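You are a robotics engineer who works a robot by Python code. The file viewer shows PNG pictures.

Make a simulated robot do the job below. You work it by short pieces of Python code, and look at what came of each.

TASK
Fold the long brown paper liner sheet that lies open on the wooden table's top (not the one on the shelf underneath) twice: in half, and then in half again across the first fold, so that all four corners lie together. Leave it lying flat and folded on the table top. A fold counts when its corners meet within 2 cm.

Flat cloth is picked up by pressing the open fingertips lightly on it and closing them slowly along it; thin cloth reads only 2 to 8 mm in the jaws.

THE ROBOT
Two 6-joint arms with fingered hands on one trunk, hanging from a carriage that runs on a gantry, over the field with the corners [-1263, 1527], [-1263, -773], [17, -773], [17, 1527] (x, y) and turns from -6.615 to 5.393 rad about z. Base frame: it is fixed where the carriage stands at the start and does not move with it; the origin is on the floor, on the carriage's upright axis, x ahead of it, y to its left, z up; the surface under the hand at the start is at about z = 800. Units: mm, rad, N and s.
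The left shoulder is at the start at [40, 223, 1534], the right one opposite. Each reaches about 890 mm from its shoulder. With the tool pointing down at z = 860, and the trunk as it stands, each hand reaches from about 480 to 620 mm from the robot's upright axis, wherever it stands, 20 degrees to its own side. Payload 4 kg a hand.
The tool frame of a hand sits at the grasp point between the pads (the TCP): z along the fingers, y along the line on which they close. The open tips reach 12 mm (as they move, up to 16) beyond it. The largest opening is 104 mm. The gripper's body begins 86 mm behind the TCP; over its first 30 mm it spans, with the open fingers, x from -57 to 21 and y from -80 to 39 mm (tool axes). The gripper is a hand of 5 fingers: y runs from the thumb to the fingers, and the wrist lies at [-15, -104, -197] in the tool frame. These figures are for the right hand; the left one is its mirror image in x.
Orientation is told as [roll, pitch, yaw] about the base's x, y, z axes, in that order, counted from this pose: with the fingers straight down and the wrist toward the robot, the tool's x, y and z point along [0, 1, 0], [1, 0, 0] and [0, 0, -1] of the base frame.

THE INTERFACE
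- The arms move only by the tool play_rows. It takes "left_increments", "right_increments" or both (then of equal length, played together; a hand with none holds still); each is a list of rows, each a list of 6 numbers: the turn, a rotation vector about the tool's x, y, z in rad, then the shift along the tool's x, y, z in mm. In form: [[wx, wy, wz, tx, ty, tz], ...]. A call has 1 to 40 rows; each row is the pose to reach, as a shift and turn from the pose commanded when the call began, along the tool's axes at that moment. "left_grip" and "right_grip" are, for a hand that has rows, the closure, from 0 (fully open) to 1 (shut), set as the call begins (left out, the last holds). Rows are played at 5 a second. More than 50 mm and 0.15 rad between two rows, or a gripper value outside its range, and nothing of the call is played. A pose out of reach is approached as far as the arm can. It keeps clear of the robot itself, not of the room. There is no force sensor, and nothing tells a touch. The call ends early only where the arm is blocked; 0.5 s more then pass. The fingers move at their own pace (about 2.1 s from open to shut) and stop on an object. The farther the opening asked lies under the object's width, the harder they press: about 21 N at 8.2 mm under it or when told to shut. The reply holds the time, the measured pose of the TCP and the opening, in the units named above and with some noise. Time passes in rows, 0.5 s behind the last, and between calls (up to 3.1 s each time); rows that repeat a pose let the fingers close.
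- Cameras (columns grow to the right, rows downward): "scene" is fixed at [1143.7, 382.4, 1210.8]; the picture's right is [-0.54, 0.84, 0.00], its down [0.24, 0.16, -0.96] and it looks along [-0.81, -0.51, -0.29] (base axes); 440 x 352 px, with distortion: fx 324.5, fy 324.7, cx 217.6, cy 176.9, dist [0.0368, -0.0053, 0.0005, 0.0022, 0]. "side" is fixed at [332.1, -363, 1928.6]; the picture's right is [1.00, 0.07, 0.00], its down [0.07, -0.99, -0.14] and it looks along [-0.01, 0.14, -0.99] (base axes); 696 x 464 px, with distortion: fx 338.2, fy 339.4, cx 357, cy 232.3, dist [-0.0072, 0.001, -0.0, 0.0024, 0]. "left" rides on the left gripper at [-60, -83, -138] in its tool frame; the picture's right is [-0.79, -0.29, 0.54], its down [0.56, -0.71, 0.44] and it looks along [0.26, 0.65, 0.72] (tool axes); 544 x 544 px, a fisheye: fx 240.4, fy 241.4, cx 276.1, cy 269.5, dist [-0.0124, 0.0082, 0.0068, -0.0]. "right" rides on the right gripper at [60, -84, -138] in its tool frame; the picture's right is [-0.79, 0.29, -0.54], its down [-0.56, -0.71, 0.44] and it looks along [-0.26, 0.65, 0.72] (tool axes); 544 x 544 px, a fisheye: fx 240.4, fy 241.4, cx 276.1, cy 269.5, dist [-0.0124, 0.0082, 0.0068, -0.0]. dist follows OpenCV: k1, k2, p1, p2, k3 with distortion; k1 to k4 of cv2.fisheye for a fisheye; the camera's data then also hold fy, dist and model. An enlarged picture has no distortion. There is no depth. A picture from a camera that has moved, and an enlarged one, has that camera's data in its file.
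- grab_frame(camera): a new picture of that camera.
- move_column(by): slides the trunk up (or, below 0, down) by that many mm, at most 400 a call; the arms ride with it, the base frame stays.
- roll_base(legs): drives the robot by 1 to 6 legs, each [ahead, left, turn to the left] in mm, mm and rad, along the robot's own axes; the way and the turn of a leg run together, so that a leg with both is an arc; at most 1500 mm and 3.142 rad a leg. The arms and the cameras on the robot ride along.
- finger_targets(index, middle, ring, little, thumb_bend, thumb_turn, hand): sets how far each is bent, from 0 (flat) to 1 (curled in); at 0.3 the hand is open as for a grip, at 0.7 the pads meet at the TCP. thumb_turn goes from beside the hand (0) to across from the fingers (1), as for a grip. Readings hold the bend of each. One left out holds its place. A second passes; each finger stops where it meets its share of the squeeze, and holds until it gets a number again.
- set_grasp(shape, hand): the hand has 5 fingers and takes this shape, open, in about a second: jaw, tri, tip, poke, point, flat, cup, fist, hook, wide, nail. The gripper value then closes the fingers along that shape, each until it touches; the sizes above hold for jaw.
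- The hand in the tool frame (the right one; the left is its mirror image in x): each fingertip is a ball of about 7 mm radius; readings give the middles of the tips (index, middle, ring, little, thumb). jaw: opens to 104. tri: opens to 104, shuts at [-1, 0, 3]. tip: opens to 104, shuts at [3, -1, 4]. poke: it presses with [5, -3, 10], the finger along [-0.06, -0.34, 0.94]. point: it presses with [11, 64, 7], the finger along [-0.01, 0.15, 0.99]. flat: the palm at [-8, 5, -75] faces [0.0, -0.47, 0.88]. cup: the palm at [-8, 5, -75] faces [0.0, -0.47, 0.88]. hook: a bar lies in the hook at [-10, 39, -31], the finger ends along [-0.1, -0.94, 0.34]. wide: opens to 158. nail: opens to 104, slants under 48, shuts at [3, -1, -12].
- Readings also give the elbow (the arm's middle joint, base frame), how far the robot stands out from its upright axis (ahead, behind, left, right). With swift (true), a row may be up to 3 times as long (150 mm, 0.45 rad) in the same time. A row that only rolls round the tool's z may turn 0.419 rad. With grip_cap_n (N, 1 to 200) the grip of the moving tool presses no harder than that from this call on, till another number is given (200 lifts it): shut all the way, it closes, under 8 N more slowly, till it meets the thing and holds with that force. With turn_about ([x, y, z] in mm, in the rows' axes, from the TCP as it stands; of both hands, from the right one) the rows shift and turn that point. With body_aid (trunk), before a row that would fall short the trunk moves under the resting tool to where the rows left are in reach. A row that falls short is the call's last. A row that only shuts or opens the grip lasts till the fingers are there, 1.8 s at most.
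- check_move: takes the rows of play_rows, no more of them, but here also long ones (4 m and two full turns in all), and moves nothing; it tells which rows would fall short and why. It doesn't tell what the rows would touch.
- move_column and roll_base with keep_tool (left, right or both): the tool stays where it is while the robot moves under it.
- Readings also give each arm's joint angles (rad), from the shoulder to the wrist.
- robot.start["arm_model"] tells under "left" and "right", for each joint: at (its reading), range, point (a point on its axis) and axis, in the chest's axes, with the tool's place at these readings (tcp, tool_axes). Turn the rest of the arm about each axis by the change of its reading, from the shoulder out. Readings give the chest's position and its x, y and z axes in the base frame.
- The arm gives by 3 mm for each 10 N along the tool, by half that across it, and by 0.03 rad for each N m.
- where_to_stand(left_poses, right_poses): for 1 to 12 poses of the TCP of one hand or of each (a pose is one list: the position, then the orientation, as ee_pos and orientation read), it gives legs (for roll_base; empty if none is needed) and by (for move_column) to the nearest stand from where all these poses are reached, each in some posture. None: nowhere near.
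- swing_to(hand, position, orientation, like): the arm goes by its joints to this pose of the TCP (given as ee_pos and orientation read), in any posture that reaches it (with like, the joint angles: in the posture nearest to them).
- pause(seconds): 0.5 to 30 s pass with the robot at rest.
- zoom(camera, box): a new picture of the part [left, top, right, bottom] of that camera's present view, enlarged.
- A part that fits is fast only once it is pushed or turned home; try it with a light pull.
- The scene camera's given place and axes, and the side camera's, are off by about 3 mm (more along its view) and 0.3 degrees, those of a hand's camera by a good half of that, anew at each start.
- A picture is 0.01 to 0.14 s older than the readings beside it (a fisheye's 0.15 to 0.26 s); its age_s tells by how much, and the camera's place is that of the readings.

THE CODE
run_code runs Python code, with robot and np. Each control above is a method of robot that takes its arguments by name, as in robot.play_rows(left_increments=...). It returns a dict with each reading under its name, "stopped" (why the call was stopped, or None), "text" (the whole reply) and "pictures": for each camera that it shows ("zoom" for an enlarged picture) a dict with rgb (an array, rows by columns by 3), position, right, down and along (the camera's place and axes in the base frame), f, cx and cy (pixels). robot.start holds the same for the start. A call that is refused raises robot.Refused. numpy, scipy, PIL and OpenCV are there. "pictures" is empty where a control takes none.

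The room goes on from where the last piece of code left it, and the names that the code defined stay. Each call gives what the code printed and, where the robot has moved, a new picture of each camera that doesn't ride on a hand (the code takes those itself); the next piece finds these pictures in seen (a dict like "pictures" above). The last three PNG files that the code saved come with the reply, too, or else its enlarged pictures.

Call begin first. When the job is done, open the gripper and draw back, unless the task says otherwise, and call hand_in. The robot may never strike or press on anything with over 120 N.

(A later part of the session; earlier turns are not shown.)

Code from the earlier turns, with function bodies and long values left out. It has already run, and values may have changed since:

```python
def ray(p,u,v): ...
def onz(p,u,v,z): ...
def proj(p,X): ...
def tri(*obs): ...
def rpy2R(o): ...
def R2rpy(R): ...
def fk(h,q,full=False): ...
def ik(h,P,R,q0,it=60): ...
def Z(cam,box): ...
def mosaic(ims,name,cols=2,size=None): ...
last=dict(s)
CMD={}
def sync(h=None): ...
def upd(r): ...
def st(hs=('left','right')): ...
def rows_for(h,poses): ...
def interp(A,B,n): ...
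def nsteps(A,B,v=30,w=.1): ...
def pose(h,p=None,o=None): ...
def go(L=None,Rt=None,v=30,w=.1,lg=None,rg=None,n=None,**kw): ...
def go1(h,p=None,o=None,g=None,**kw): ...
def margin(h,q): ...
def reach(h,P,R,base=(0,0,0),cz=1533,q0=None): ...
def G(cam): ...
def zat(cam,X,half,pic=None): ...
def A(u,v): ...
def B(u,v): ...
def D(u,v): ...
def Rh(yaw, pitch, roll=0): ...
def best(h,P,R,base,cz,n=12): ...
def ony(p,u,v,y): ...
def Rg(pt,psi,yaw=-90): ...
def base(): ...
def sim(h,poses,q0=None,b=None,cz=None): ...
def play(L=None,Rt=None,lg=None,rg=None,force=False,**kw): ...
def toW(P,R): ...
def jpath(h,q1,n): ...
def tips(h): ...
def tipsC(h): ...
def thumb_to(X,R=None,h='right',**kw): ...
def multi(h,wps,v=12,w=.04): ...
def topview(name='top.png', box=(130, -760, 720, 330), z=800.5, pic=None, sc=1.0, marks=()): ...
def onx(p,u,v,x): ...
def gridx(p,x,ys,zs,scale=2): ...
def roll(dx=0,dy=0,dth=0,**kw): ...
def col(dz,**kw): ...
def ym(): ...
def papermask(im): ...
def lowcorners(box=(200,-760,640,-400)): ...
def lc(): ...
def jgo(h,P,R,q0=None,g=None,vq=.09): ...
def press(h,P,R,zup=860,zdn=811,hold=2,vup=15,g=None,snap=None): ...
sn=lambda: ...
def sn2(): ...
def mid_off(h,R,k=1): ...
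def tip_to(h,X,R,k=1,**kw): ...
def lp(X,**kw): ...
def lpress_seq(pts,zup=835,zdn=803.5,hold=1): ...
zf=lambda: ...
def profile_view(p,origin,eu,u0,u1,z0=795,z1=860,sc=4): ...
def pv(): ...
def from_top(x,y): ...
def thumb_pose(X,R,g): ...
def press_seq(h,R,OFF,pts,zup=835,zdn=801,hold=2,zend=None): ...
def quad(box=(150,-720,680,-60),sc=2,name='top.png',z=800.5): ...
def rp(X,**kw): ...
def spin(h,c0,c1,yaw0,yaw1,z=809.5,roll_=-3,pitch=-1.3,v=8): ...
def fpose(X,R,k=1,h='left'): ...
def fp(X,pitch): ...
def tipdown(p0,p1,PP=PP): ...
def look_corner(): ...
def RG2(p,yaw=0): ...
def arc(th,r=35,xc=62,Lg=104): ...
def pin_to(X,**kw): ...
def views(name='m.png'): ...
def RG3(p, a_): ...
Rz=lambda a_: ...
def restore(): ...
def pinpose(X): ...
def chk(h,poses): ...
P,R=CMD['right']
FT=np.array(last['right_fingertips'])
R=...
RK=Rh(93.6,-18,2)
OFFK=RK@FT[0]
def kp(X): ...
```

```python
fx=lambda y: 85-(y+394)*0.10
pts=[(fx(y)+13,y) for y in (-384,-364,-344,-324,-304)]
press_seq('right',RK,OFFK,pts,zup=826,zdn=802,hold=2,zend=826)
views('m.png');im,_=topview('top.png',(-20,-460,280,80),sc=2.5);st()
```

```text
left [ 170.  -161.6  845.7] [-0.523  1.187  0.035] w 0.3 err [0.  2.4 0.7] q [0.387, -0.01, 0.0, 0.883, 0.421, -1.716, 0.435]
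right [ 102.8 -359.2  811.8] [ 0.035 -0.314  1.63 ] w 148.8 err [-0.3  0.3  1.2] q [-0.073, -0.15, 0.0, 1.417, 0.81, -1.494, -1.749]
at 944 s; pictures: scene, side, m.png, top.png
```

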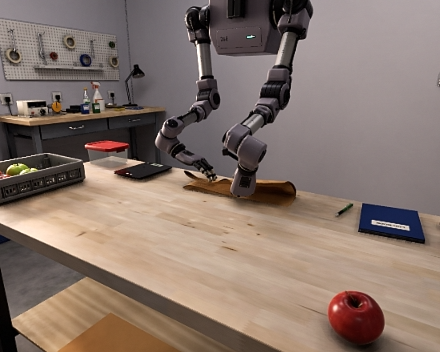

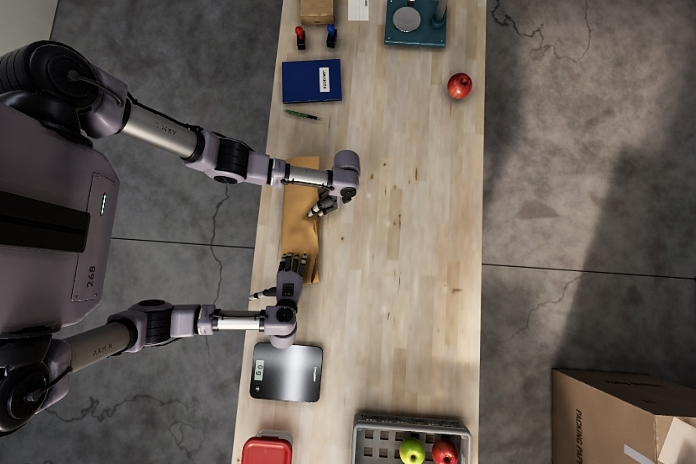

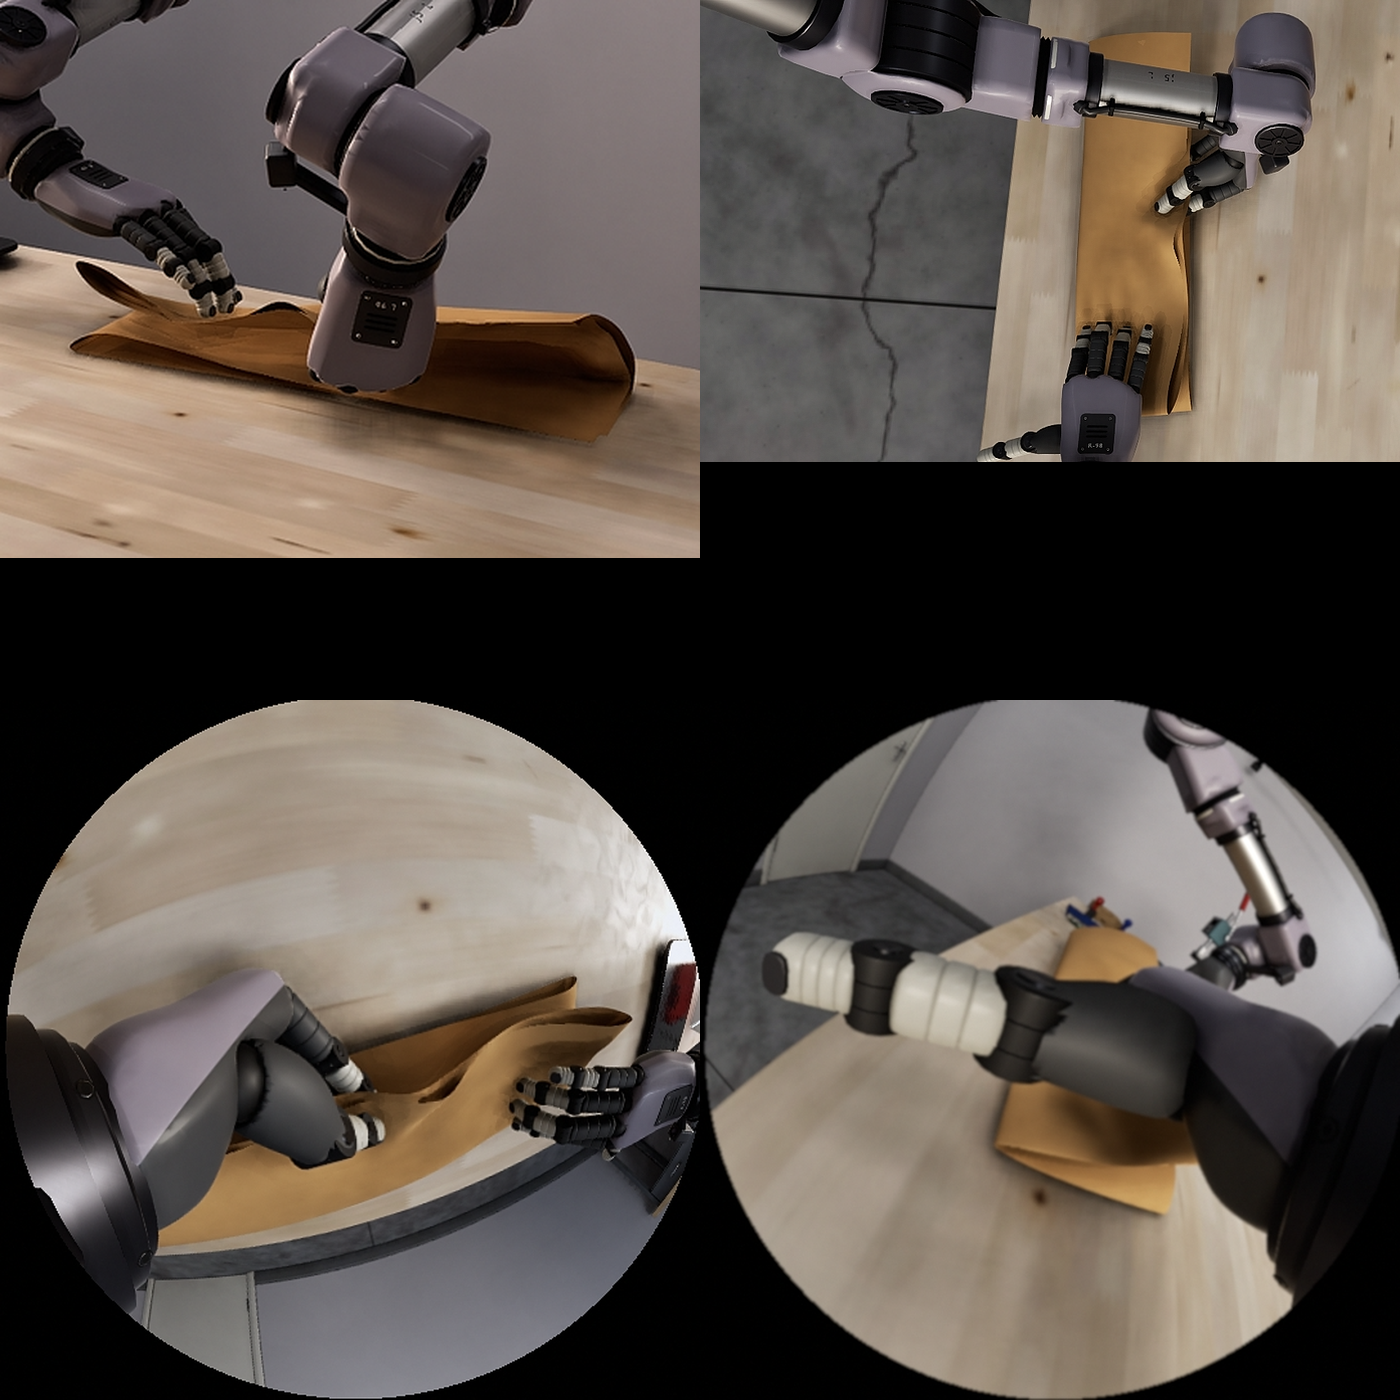

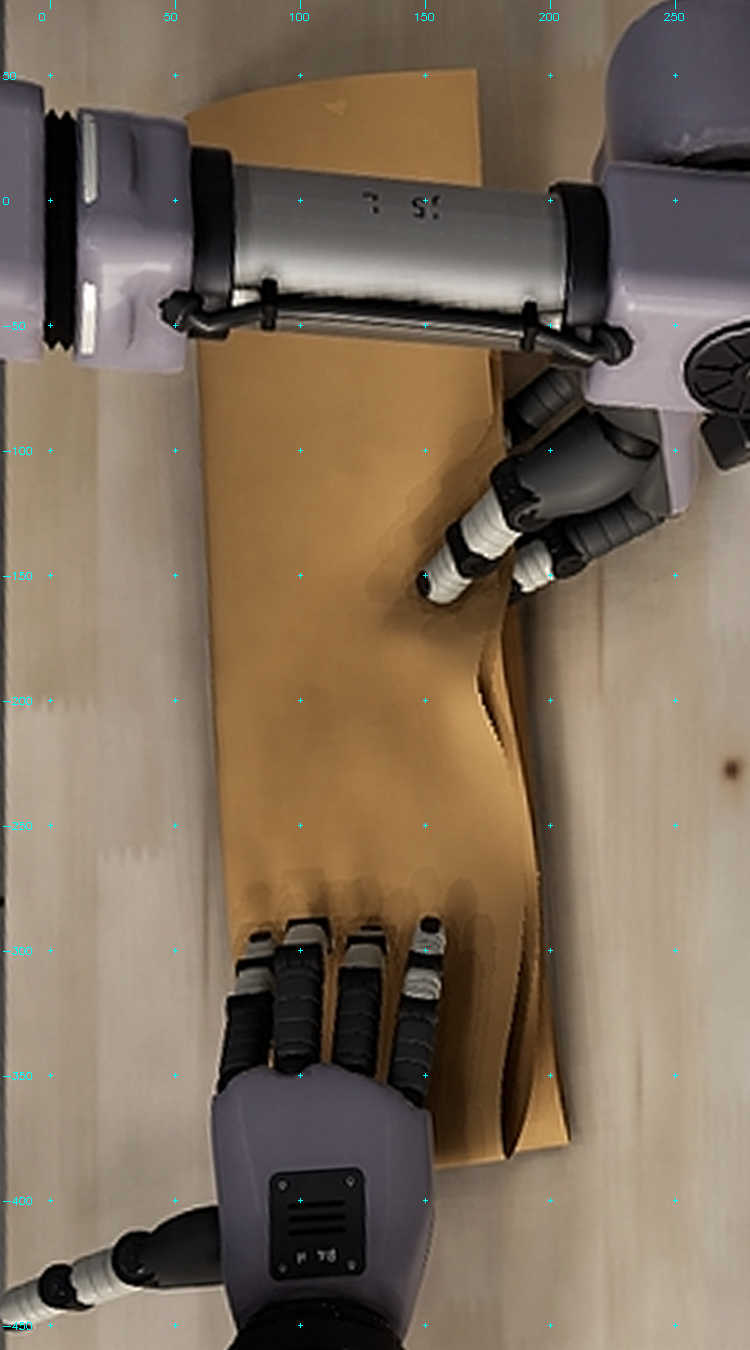

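```python
PL=CMD['left']
r=roll(0,50,keep_tool='both');print(r['text'][:300]);st();print(base())
poses=[kp((fx(y)+13,y,803)) for y in (-284,-264,-244,-224,-204,-184,-164)]
print(chk('right',poses)[:300])
```

```text
clock: 946.2
left_ee_pos: [169.8, -162.9, 844.4]
left_orientation: [-0.525, 1.188, 0.035]
left_gripper_width: 0.3
left_shape: fingers
left_bend: [0.69, 0.71, 0.72, 0.72, 0.69, 1.0]
left_fingertips: [[-6.5, 2.9, 3.7], [10.3, 1.9, 6.2], [26.2, 0.4, -0.7], [42.6, 2.3, -12.7], [0.0, -10.8, 2.6]]
left_jo
left [ 169.8 -162.9  844.4] [-0.525  1.188  0.035] w 0.3 err [0. 0. 0.] q [0.384, -0.099, 0.0, 0.881, 0.36, -1.689, 0.485]
right [ 101.3 -360.1  812. ] [ 0.036 -0.318  1.631] w 148.8 err [0. 0. 0.] q [-0.077, -0.03, 0.0, 1.438, 0.929, -1.518, -1.749]
((-195.6, -278.9, 0.009), 1455.3)
right hand would fall short: row 5, 6, 7 (row 5: the arm would meet the robot's body; short by 24.0 mm and 0.0 rad; another posture of the arm reaches the last pose; with body_aid the robot looks for a place from which the rows are in reach)
right fingertips at the last pose, as now bent (base frame
at 946 s; pictures: scene, side
```

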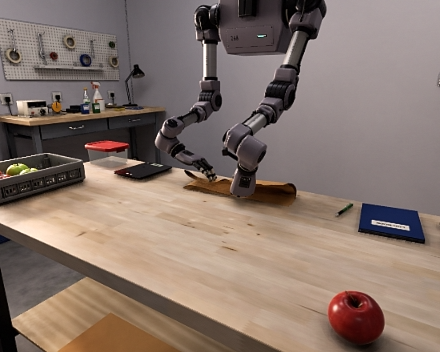

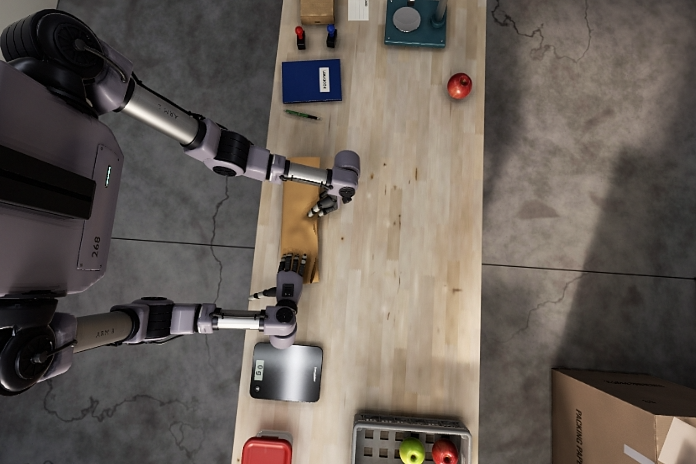

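```python
fx=lambda y: np.interp(y,[-394,-300,-250,-200,-100,35],[84,73,69,65,60,53])
press_seq('right',RK,OFFK,[(fx(y)+13,y) for y in (-284,-264)],zup=826,zdn=802,hold=2,zend=826)
play(Rt=multi('right',[kp((fx(-246)+15,-246,826))],v=20)+[kp((fx(-246)+15,-246,826))])
play(Rt=multi('right',[kp((fx(-246)+15,-246,803))],v=6)+[kp((fx(-246)+15,-246,803))])
views('m.png');im,_=topview('top.png',(-20,-460,280,80),sc=2.5);st()
```

```text
left [ 168.9 -162.7  842.6] [-0.519  1.187  0.038] w 0.7 err [-0.9  0.2 -1.8] q [0.382, -0.101, 0.0, 0.881, 0.356, -1.688, 0.485]
right [ 100.1 -299.6  789.7] [ 0.033 -0.333  1.632] w 149.7 err [2.3 1.9 2.1] q [-0.04, -0.152, 0.0, 1.297, 0.833, -1.433, -1.813]
at 953 s; pictures: scene, side, m.png, top.png
```

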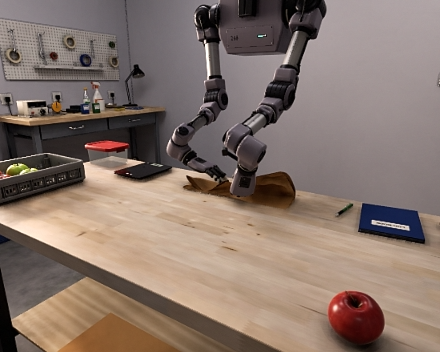

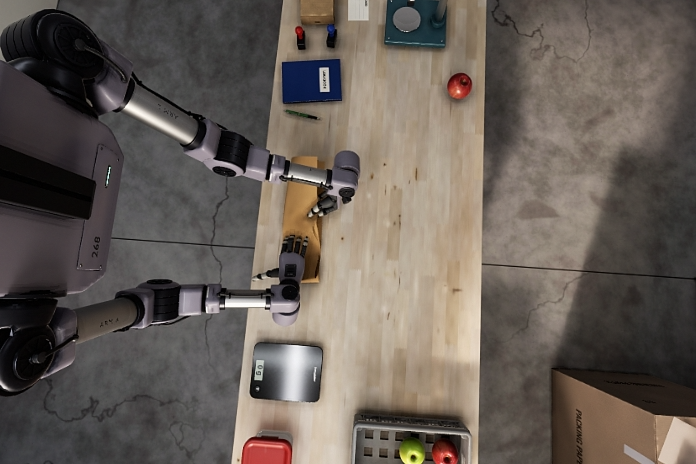

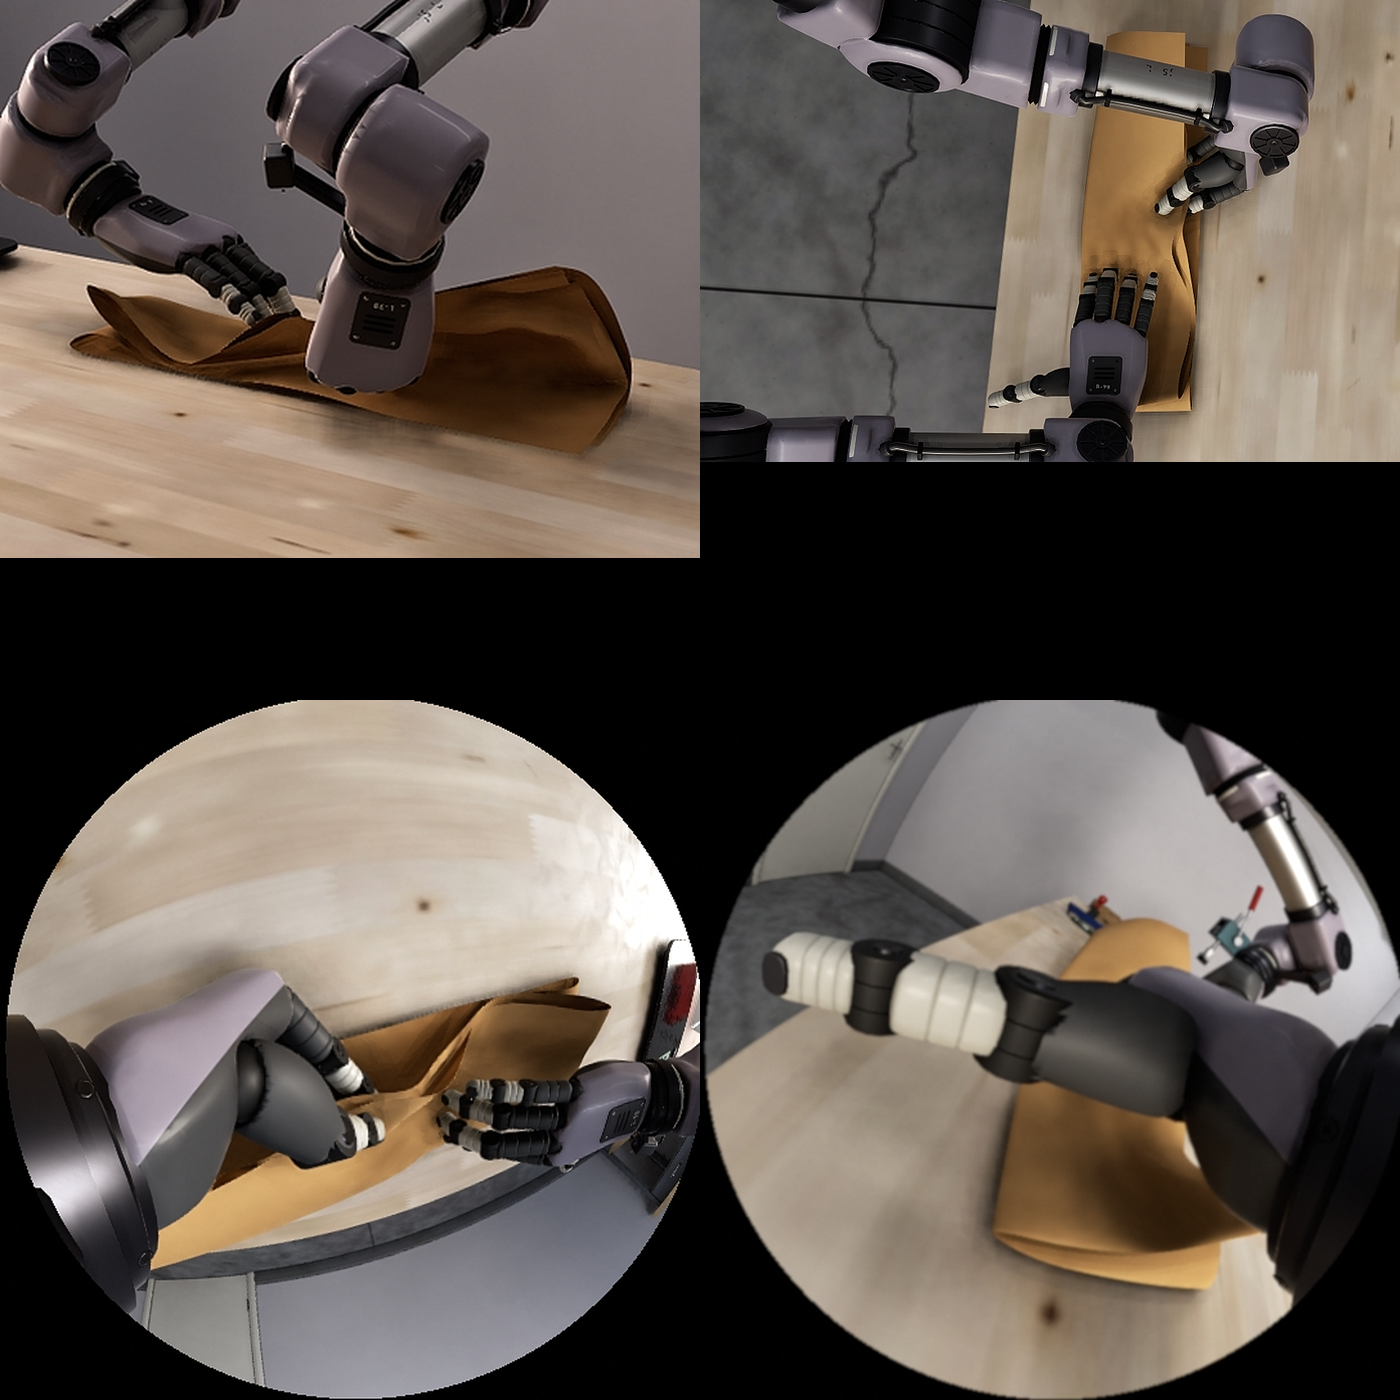

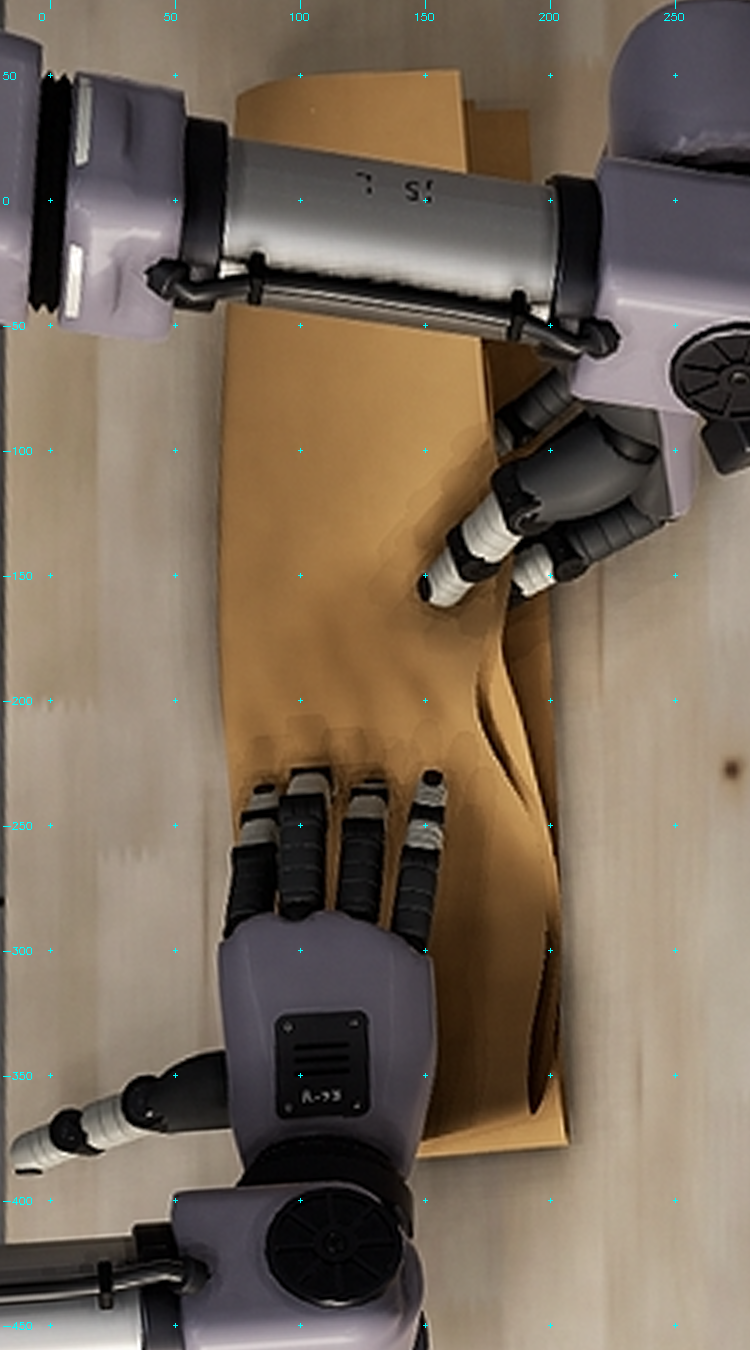

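```python
upd(robot.finger_targets(hand='left',thumb_bend=.5))
print(tips('left').round(),last['left_bend'])
views('m.png')
b_,cz=base()
for P,pt in [((180,-160,842),68),((190,-155,840),62),((200,-150,838),56),((215,-145,838),50),((220,-140,850),45)]:
    q,e=reach('left',P,Rz(2)@RG2(pt),b_,cz,np.array(last['left_joint angles']));print(P,pt,np.round(q,2),round(e,4))
```

```text
[[ 168. -167.  851.]
 [ 160. -155.  846.]
 [ 157. -140.  840.]
 [ 159. -120.  839.]
 [ 151. -161.  874.]] [0.73, 0.73, 0.72, 0.72, 0.53, 1.0]
(180, -160, 842) 68 [ 0.43 -0.09  0.    0.8   0.37 -1.66  0.46] 0.0001
(190, -155, 840) 62 [ 0.38 -0.08  0.    0.91  0.36 -1.62  0.44] 0.0
(200, -150, 838) 56 [ 0.33 -0.08  0.    1.01  0.35 -1.57  0.41] 0.0003
(215, -145, 838) 50 [ 0.31 -0.07  0.    1.07  0.35 -1.51  0.37] 0.0
(220, -140, 850) 45 [ 0.25 -0.07  0.    1.21  0.35 -1.51  0.36] 0.0
at 955 s; pictures: scene, side, m.png
```

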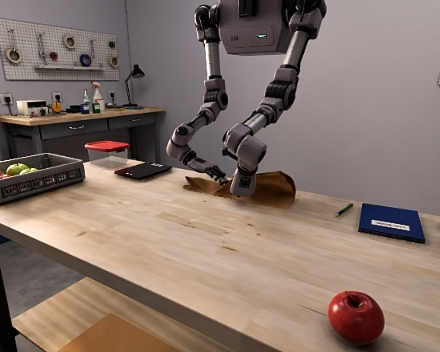

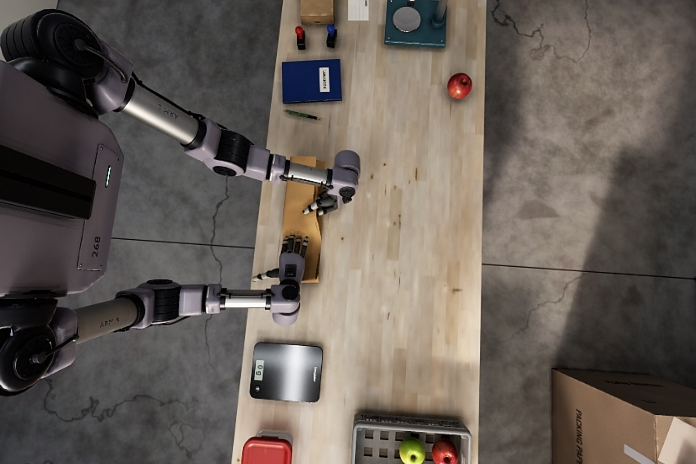

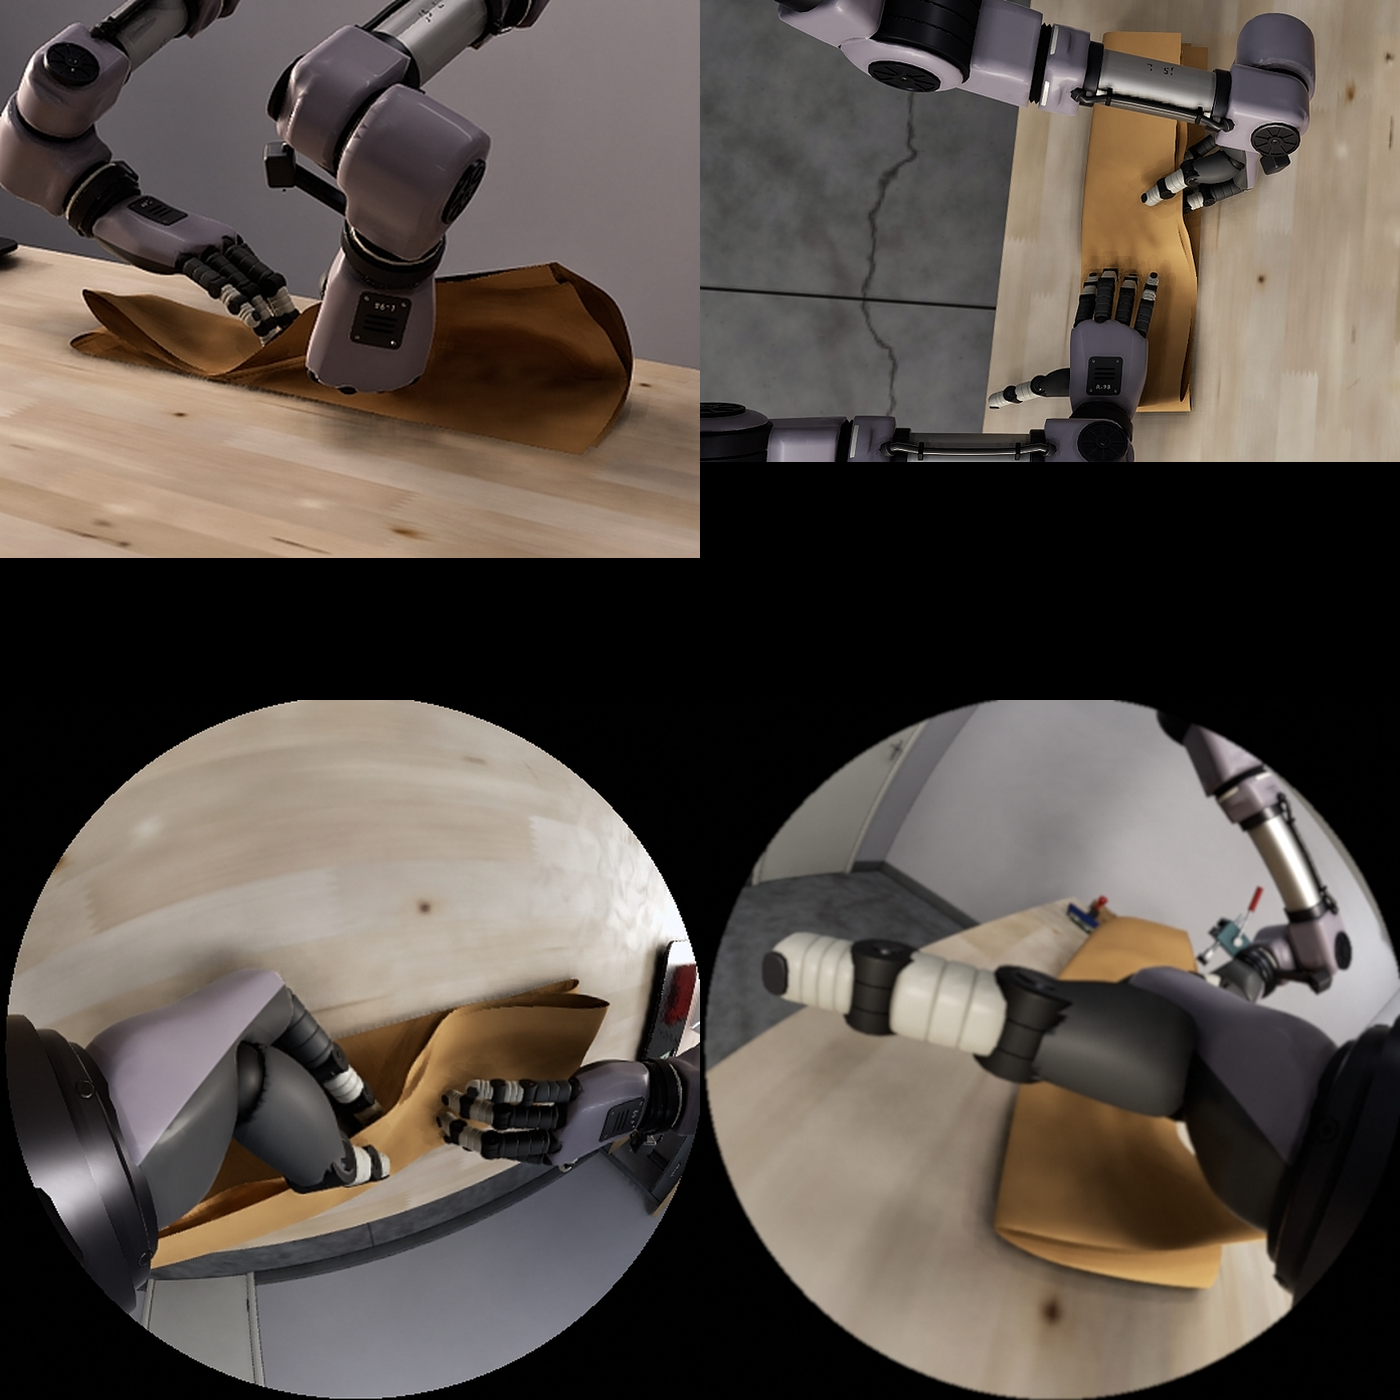

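```python
TH=tips('left')[4].copy();print(TH)
def lth(X,R,**kw): return thumb_to(X,R,'left',**kw)
def about_thumb(X,R,n=None,v=12,w=.06):
    t=np.array(last['left_fingertips'][4]);P0,R0=CMD['left'];X0=P0+R0@t
    n=n or nsteps((X0,R0),(np.array(X,float),R),v,w)
    pp=[(x-r@t,r) for x,r in interp((X0,R0),(np.array(X,float),R),n)]
    return play(L=pp)
about_thumb(TH+[-3,5,-2],Rz(2)@RG2(50))
upd(robot.finger_targets(hand='left',index=.55,middle=.55,ring=.55,little=.55));print(tips('left').round())
about_thumb(TH+[-6,10,-4],Rz(2)@RG2(28))
upd(robot.finger_targets(hand='left',index=.3,middle=.3,ring=.3,little=.3));print(tips('left').round())
views('m.png');st()
```

```text
[ 150.8985104  -161.23952364  873.78905626]
[[ 172. -160.  858.]
 [ 171. -149.  842.]
 [ 170. -133.  834.]
 [ 171. -111.  832.]
 [ 147. -153.  872.]]
[[ 201. -164.  844.]
 [ 219. -148.  826.]
 [ 215. -128.  821.]
 [ 209. -100.  825.]
 [ 147. -152.  871.]]
left [ 178.9 -154.4  858.8] [-0.523  0.492  0.04 ] w 47.4 err [-0.6 -0.4  0.1] q [-0.058, -0.141, 0.0, 1.611, 0.274, -1.337, 0.258]
right [ 100.3 -300.1  789.2] [ 0.033 -0.33   1.634] w 149.8 err [2.5 1.4 1.6] q [-0.038, -0.15, 0.0, 1.295, 0.833, -1.433, -1.815]
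at 961 s; pictures: scene, side, m.png
```

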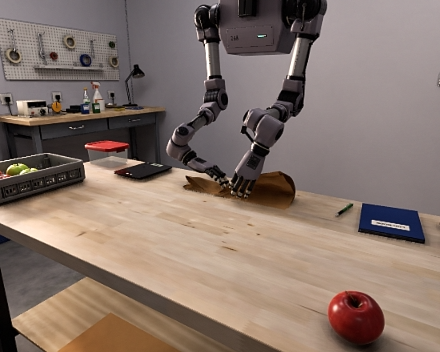

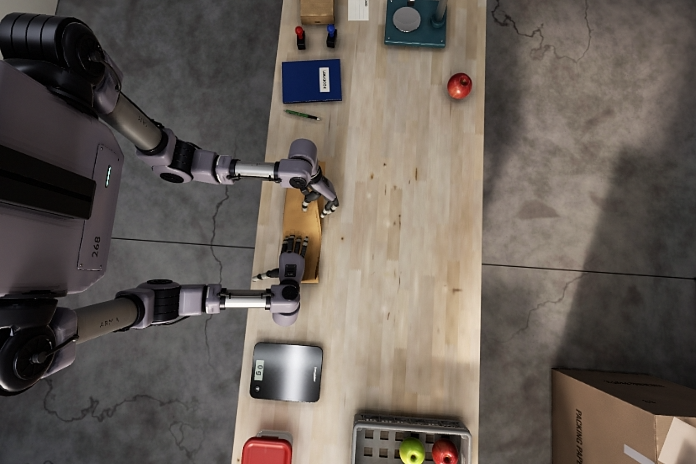

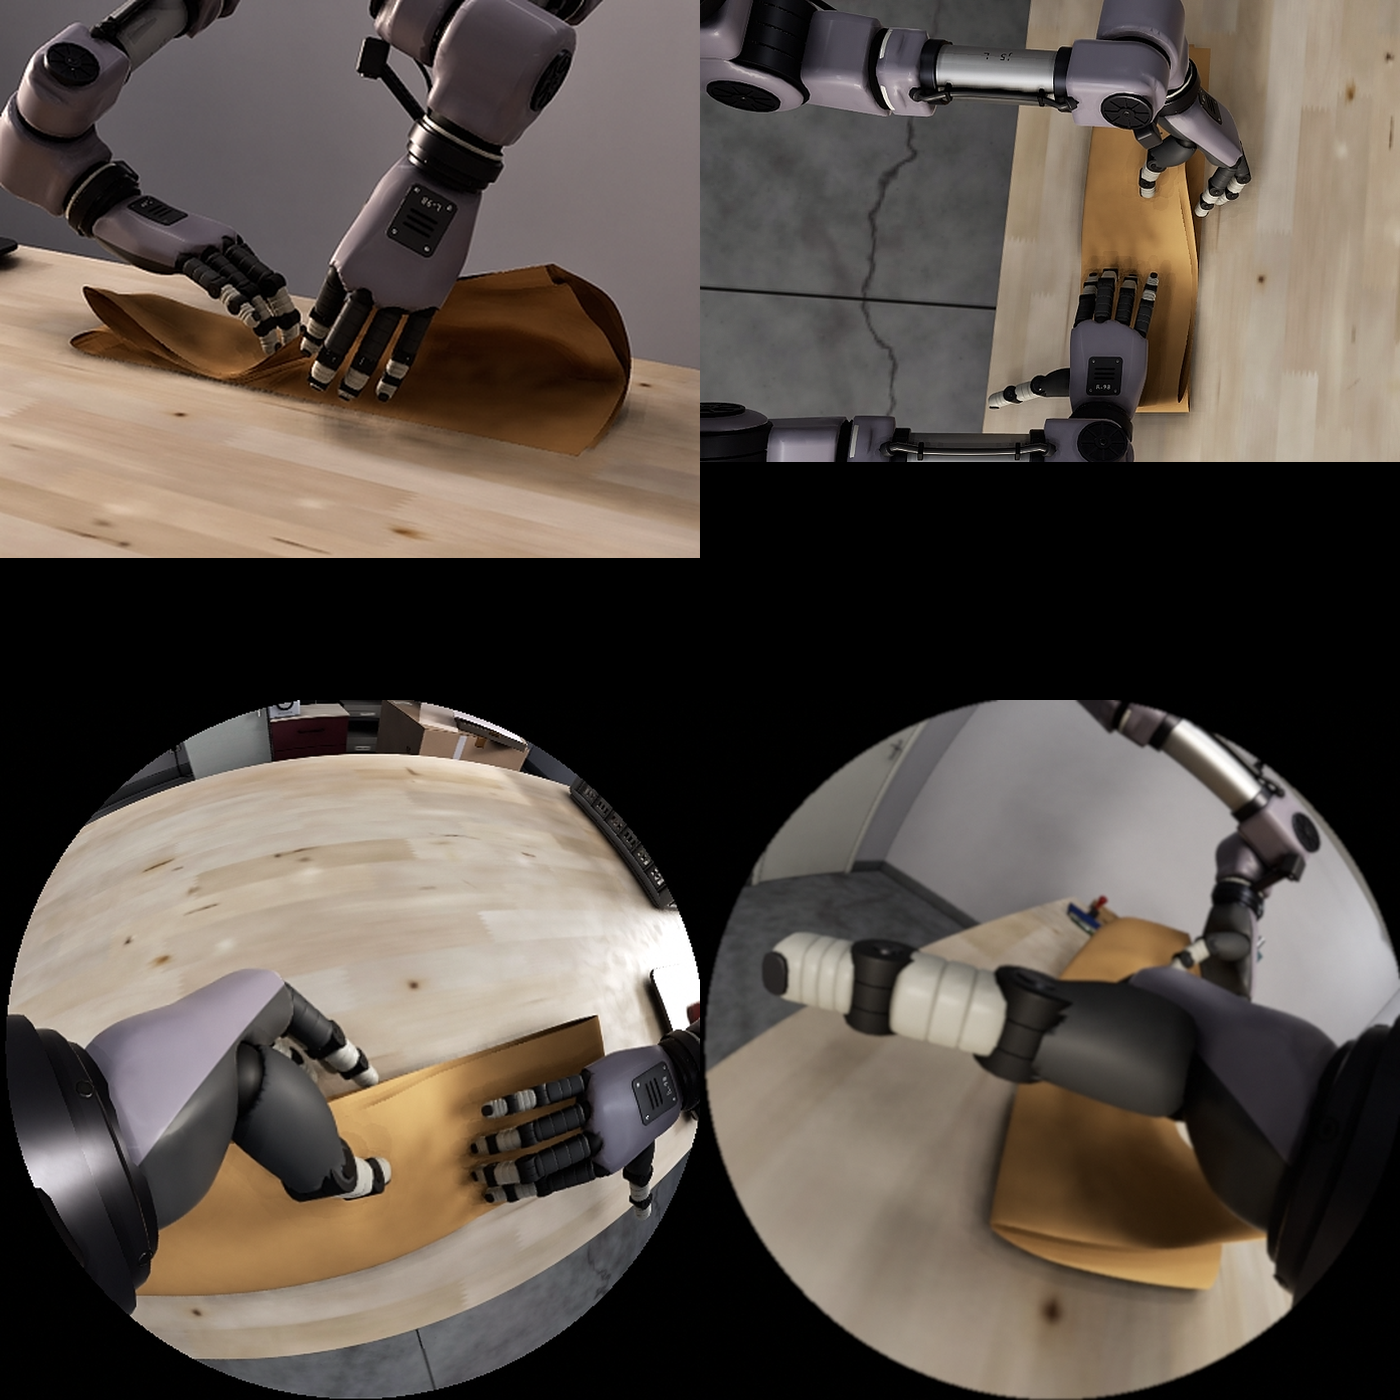

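```python
print(last['left_bend'])
about_thumb(TH+[-8,25,-4],Rz(2)@RG2(8))
upd(robot.finger_targets(hand='left',index=.15,middle=.15,ring=.15,little=.1));print(tips('left').round(),last['left_bend'])
about_thumb((140,-40,868),Rz(2)@RG2(3))
print(tips('left').round())
views('m.png');st()
```

```text
[0.49, 0.36, 0.37, 0.42, 0.5, 1.0]
[[ 216. -149.  863.]
 [ 255. -125.  855.]
 [ 253. -103.  850.]
 [ 237.  -76.  855.]
 [ 142. -137.  870.]] [0.41, 0.18, 0.15, 0.17, 0.5, 1.0]
[[227. -52. 869.]
 [257. -30. 864.]
 [252.  -8. 858.]
 [242.  24. 865.]
 [142. -40. 869.]]
left [174.  -43.2 871.3] [-0.52   0.058  0.031] w 71.1 err [-0.2 -1.   0.4] q [-0.298, 0.197, 0.0, 1.794, 0.675, -0.874, 0.063]
right [ 100.8 -301.6  789.3] [ 0.033 -0.33   1.634] w 149.8 err [ 3.  -0.1  1.7] q [-0.038, -0.15, 0.0, 1.295, 0.833, -1.433, -1.817]
at 966 s; pictures: scene, side, m.png
```

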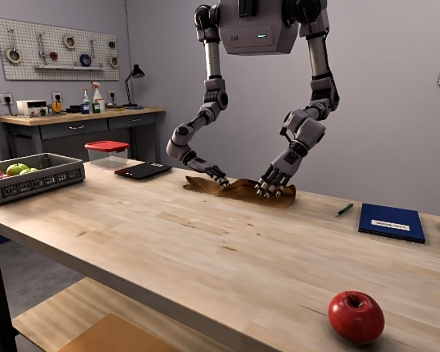

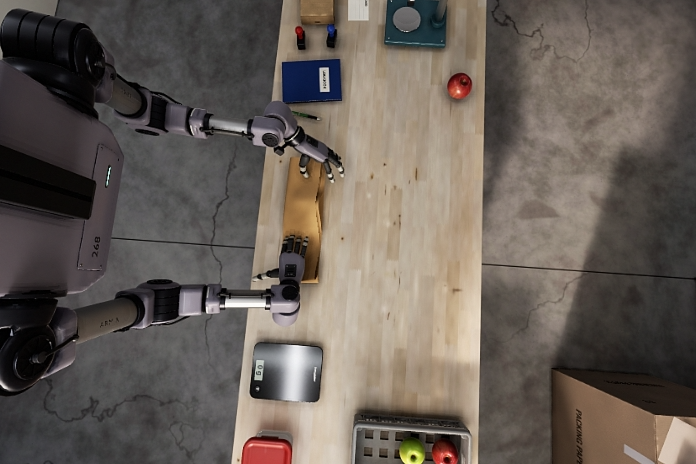

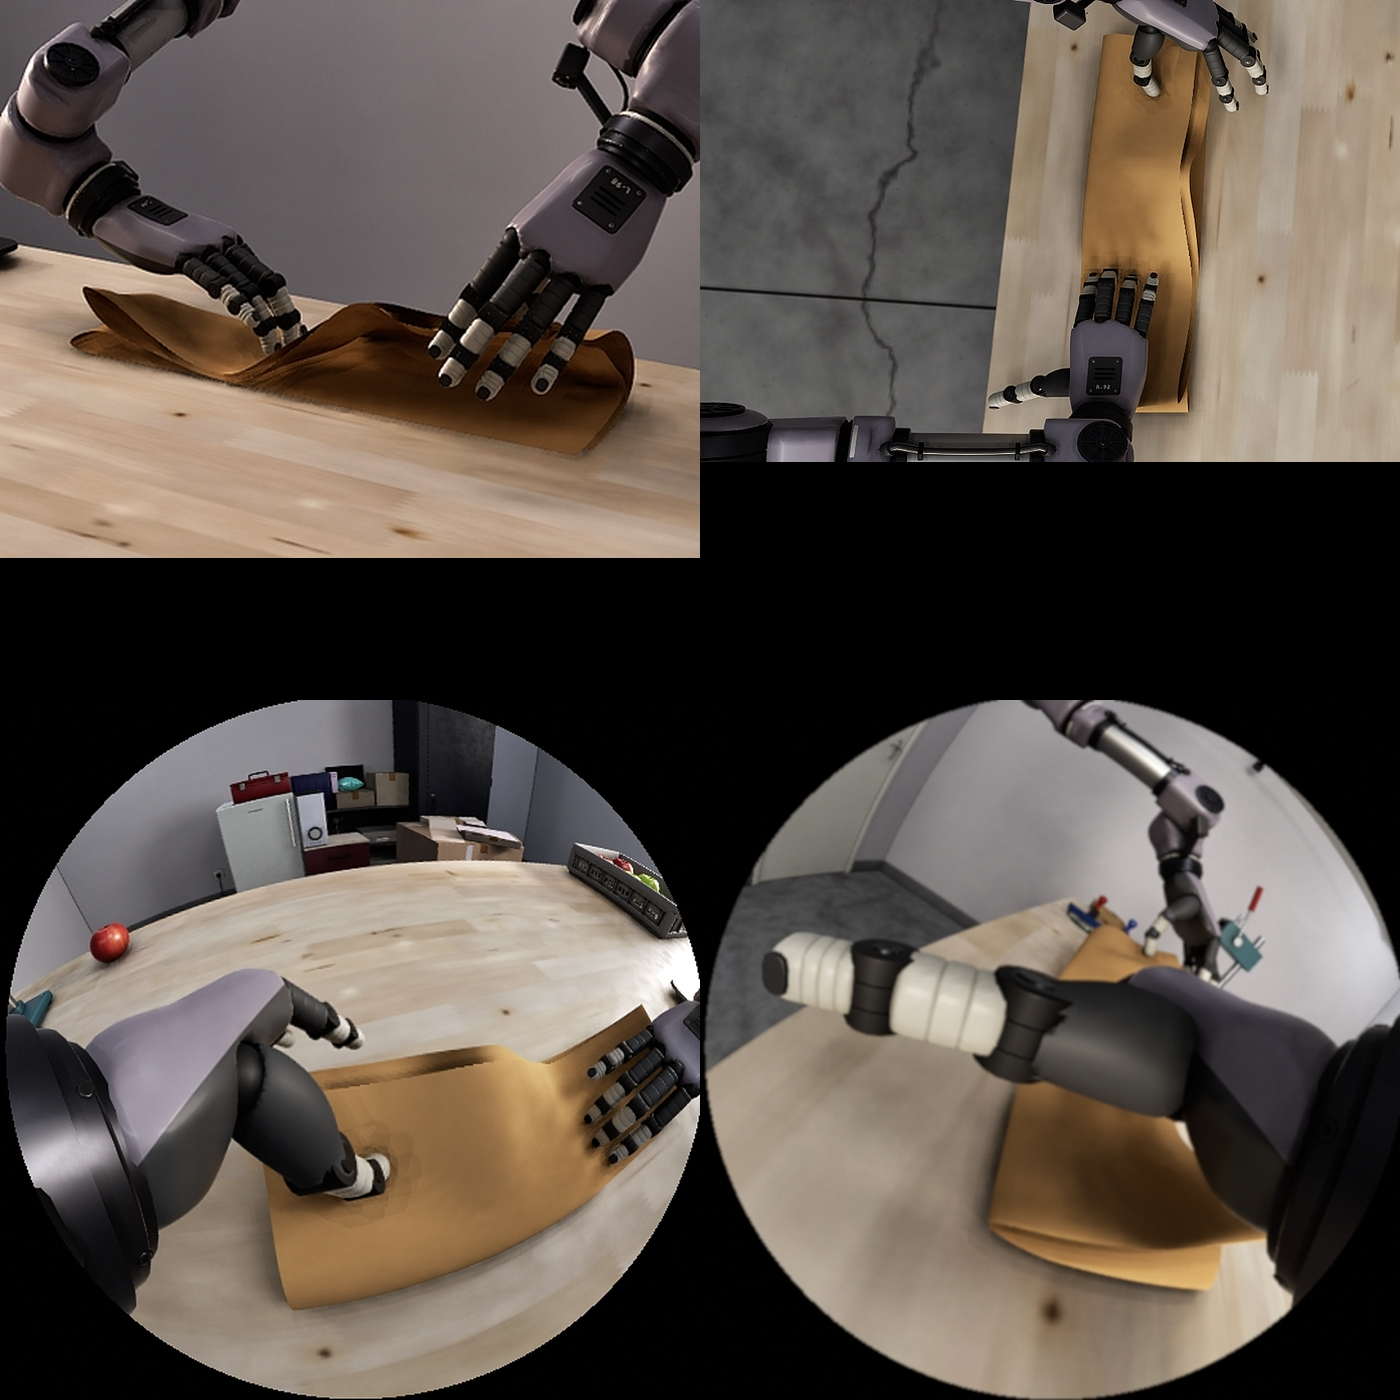

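```python
play(Rt=multi('right',[kp((100,-250,835))],v=8))
about_thumb((142,-36,845),Rz(2)@RG2(-3),v=6)
upd(robot.finger_targets(hand='left',index=.1,middle=.1,ring=.1,little=.1))
print(tips('left').round(),last['left_bend'])
views('m.png');im,_=topview('top.png',(-20,-460,280,80),sc=2.5);st()
```

```text
[[248. -43. 865.]
 [265. -21. 856.]
 [258.   3. 849.]
 [242.  31. 852.]
 [141. -35. 845.]] [0.18, 0.1, 0.1, 0.08, 0.45, 1.0]
left [174.1 -36.9 850.7] [-0.527 -0.049  0.038] w 92.9 err [-1.7  1.1  0.4] q [-0.316, 0.208, 0.0, 1.716, 0.794, -0.703, -0.093]
right [ 115.9 -304.9  818.4] [ 0.032 -0.313  1.63 ] w 149.0 err [ 1.8  0.6 -1.2] q [-0.045, -0.162, 0.0, 1.414, 0.796, -1.506, -1.73]
at 971 s; pictures: scene, side, m.png, top.png
```

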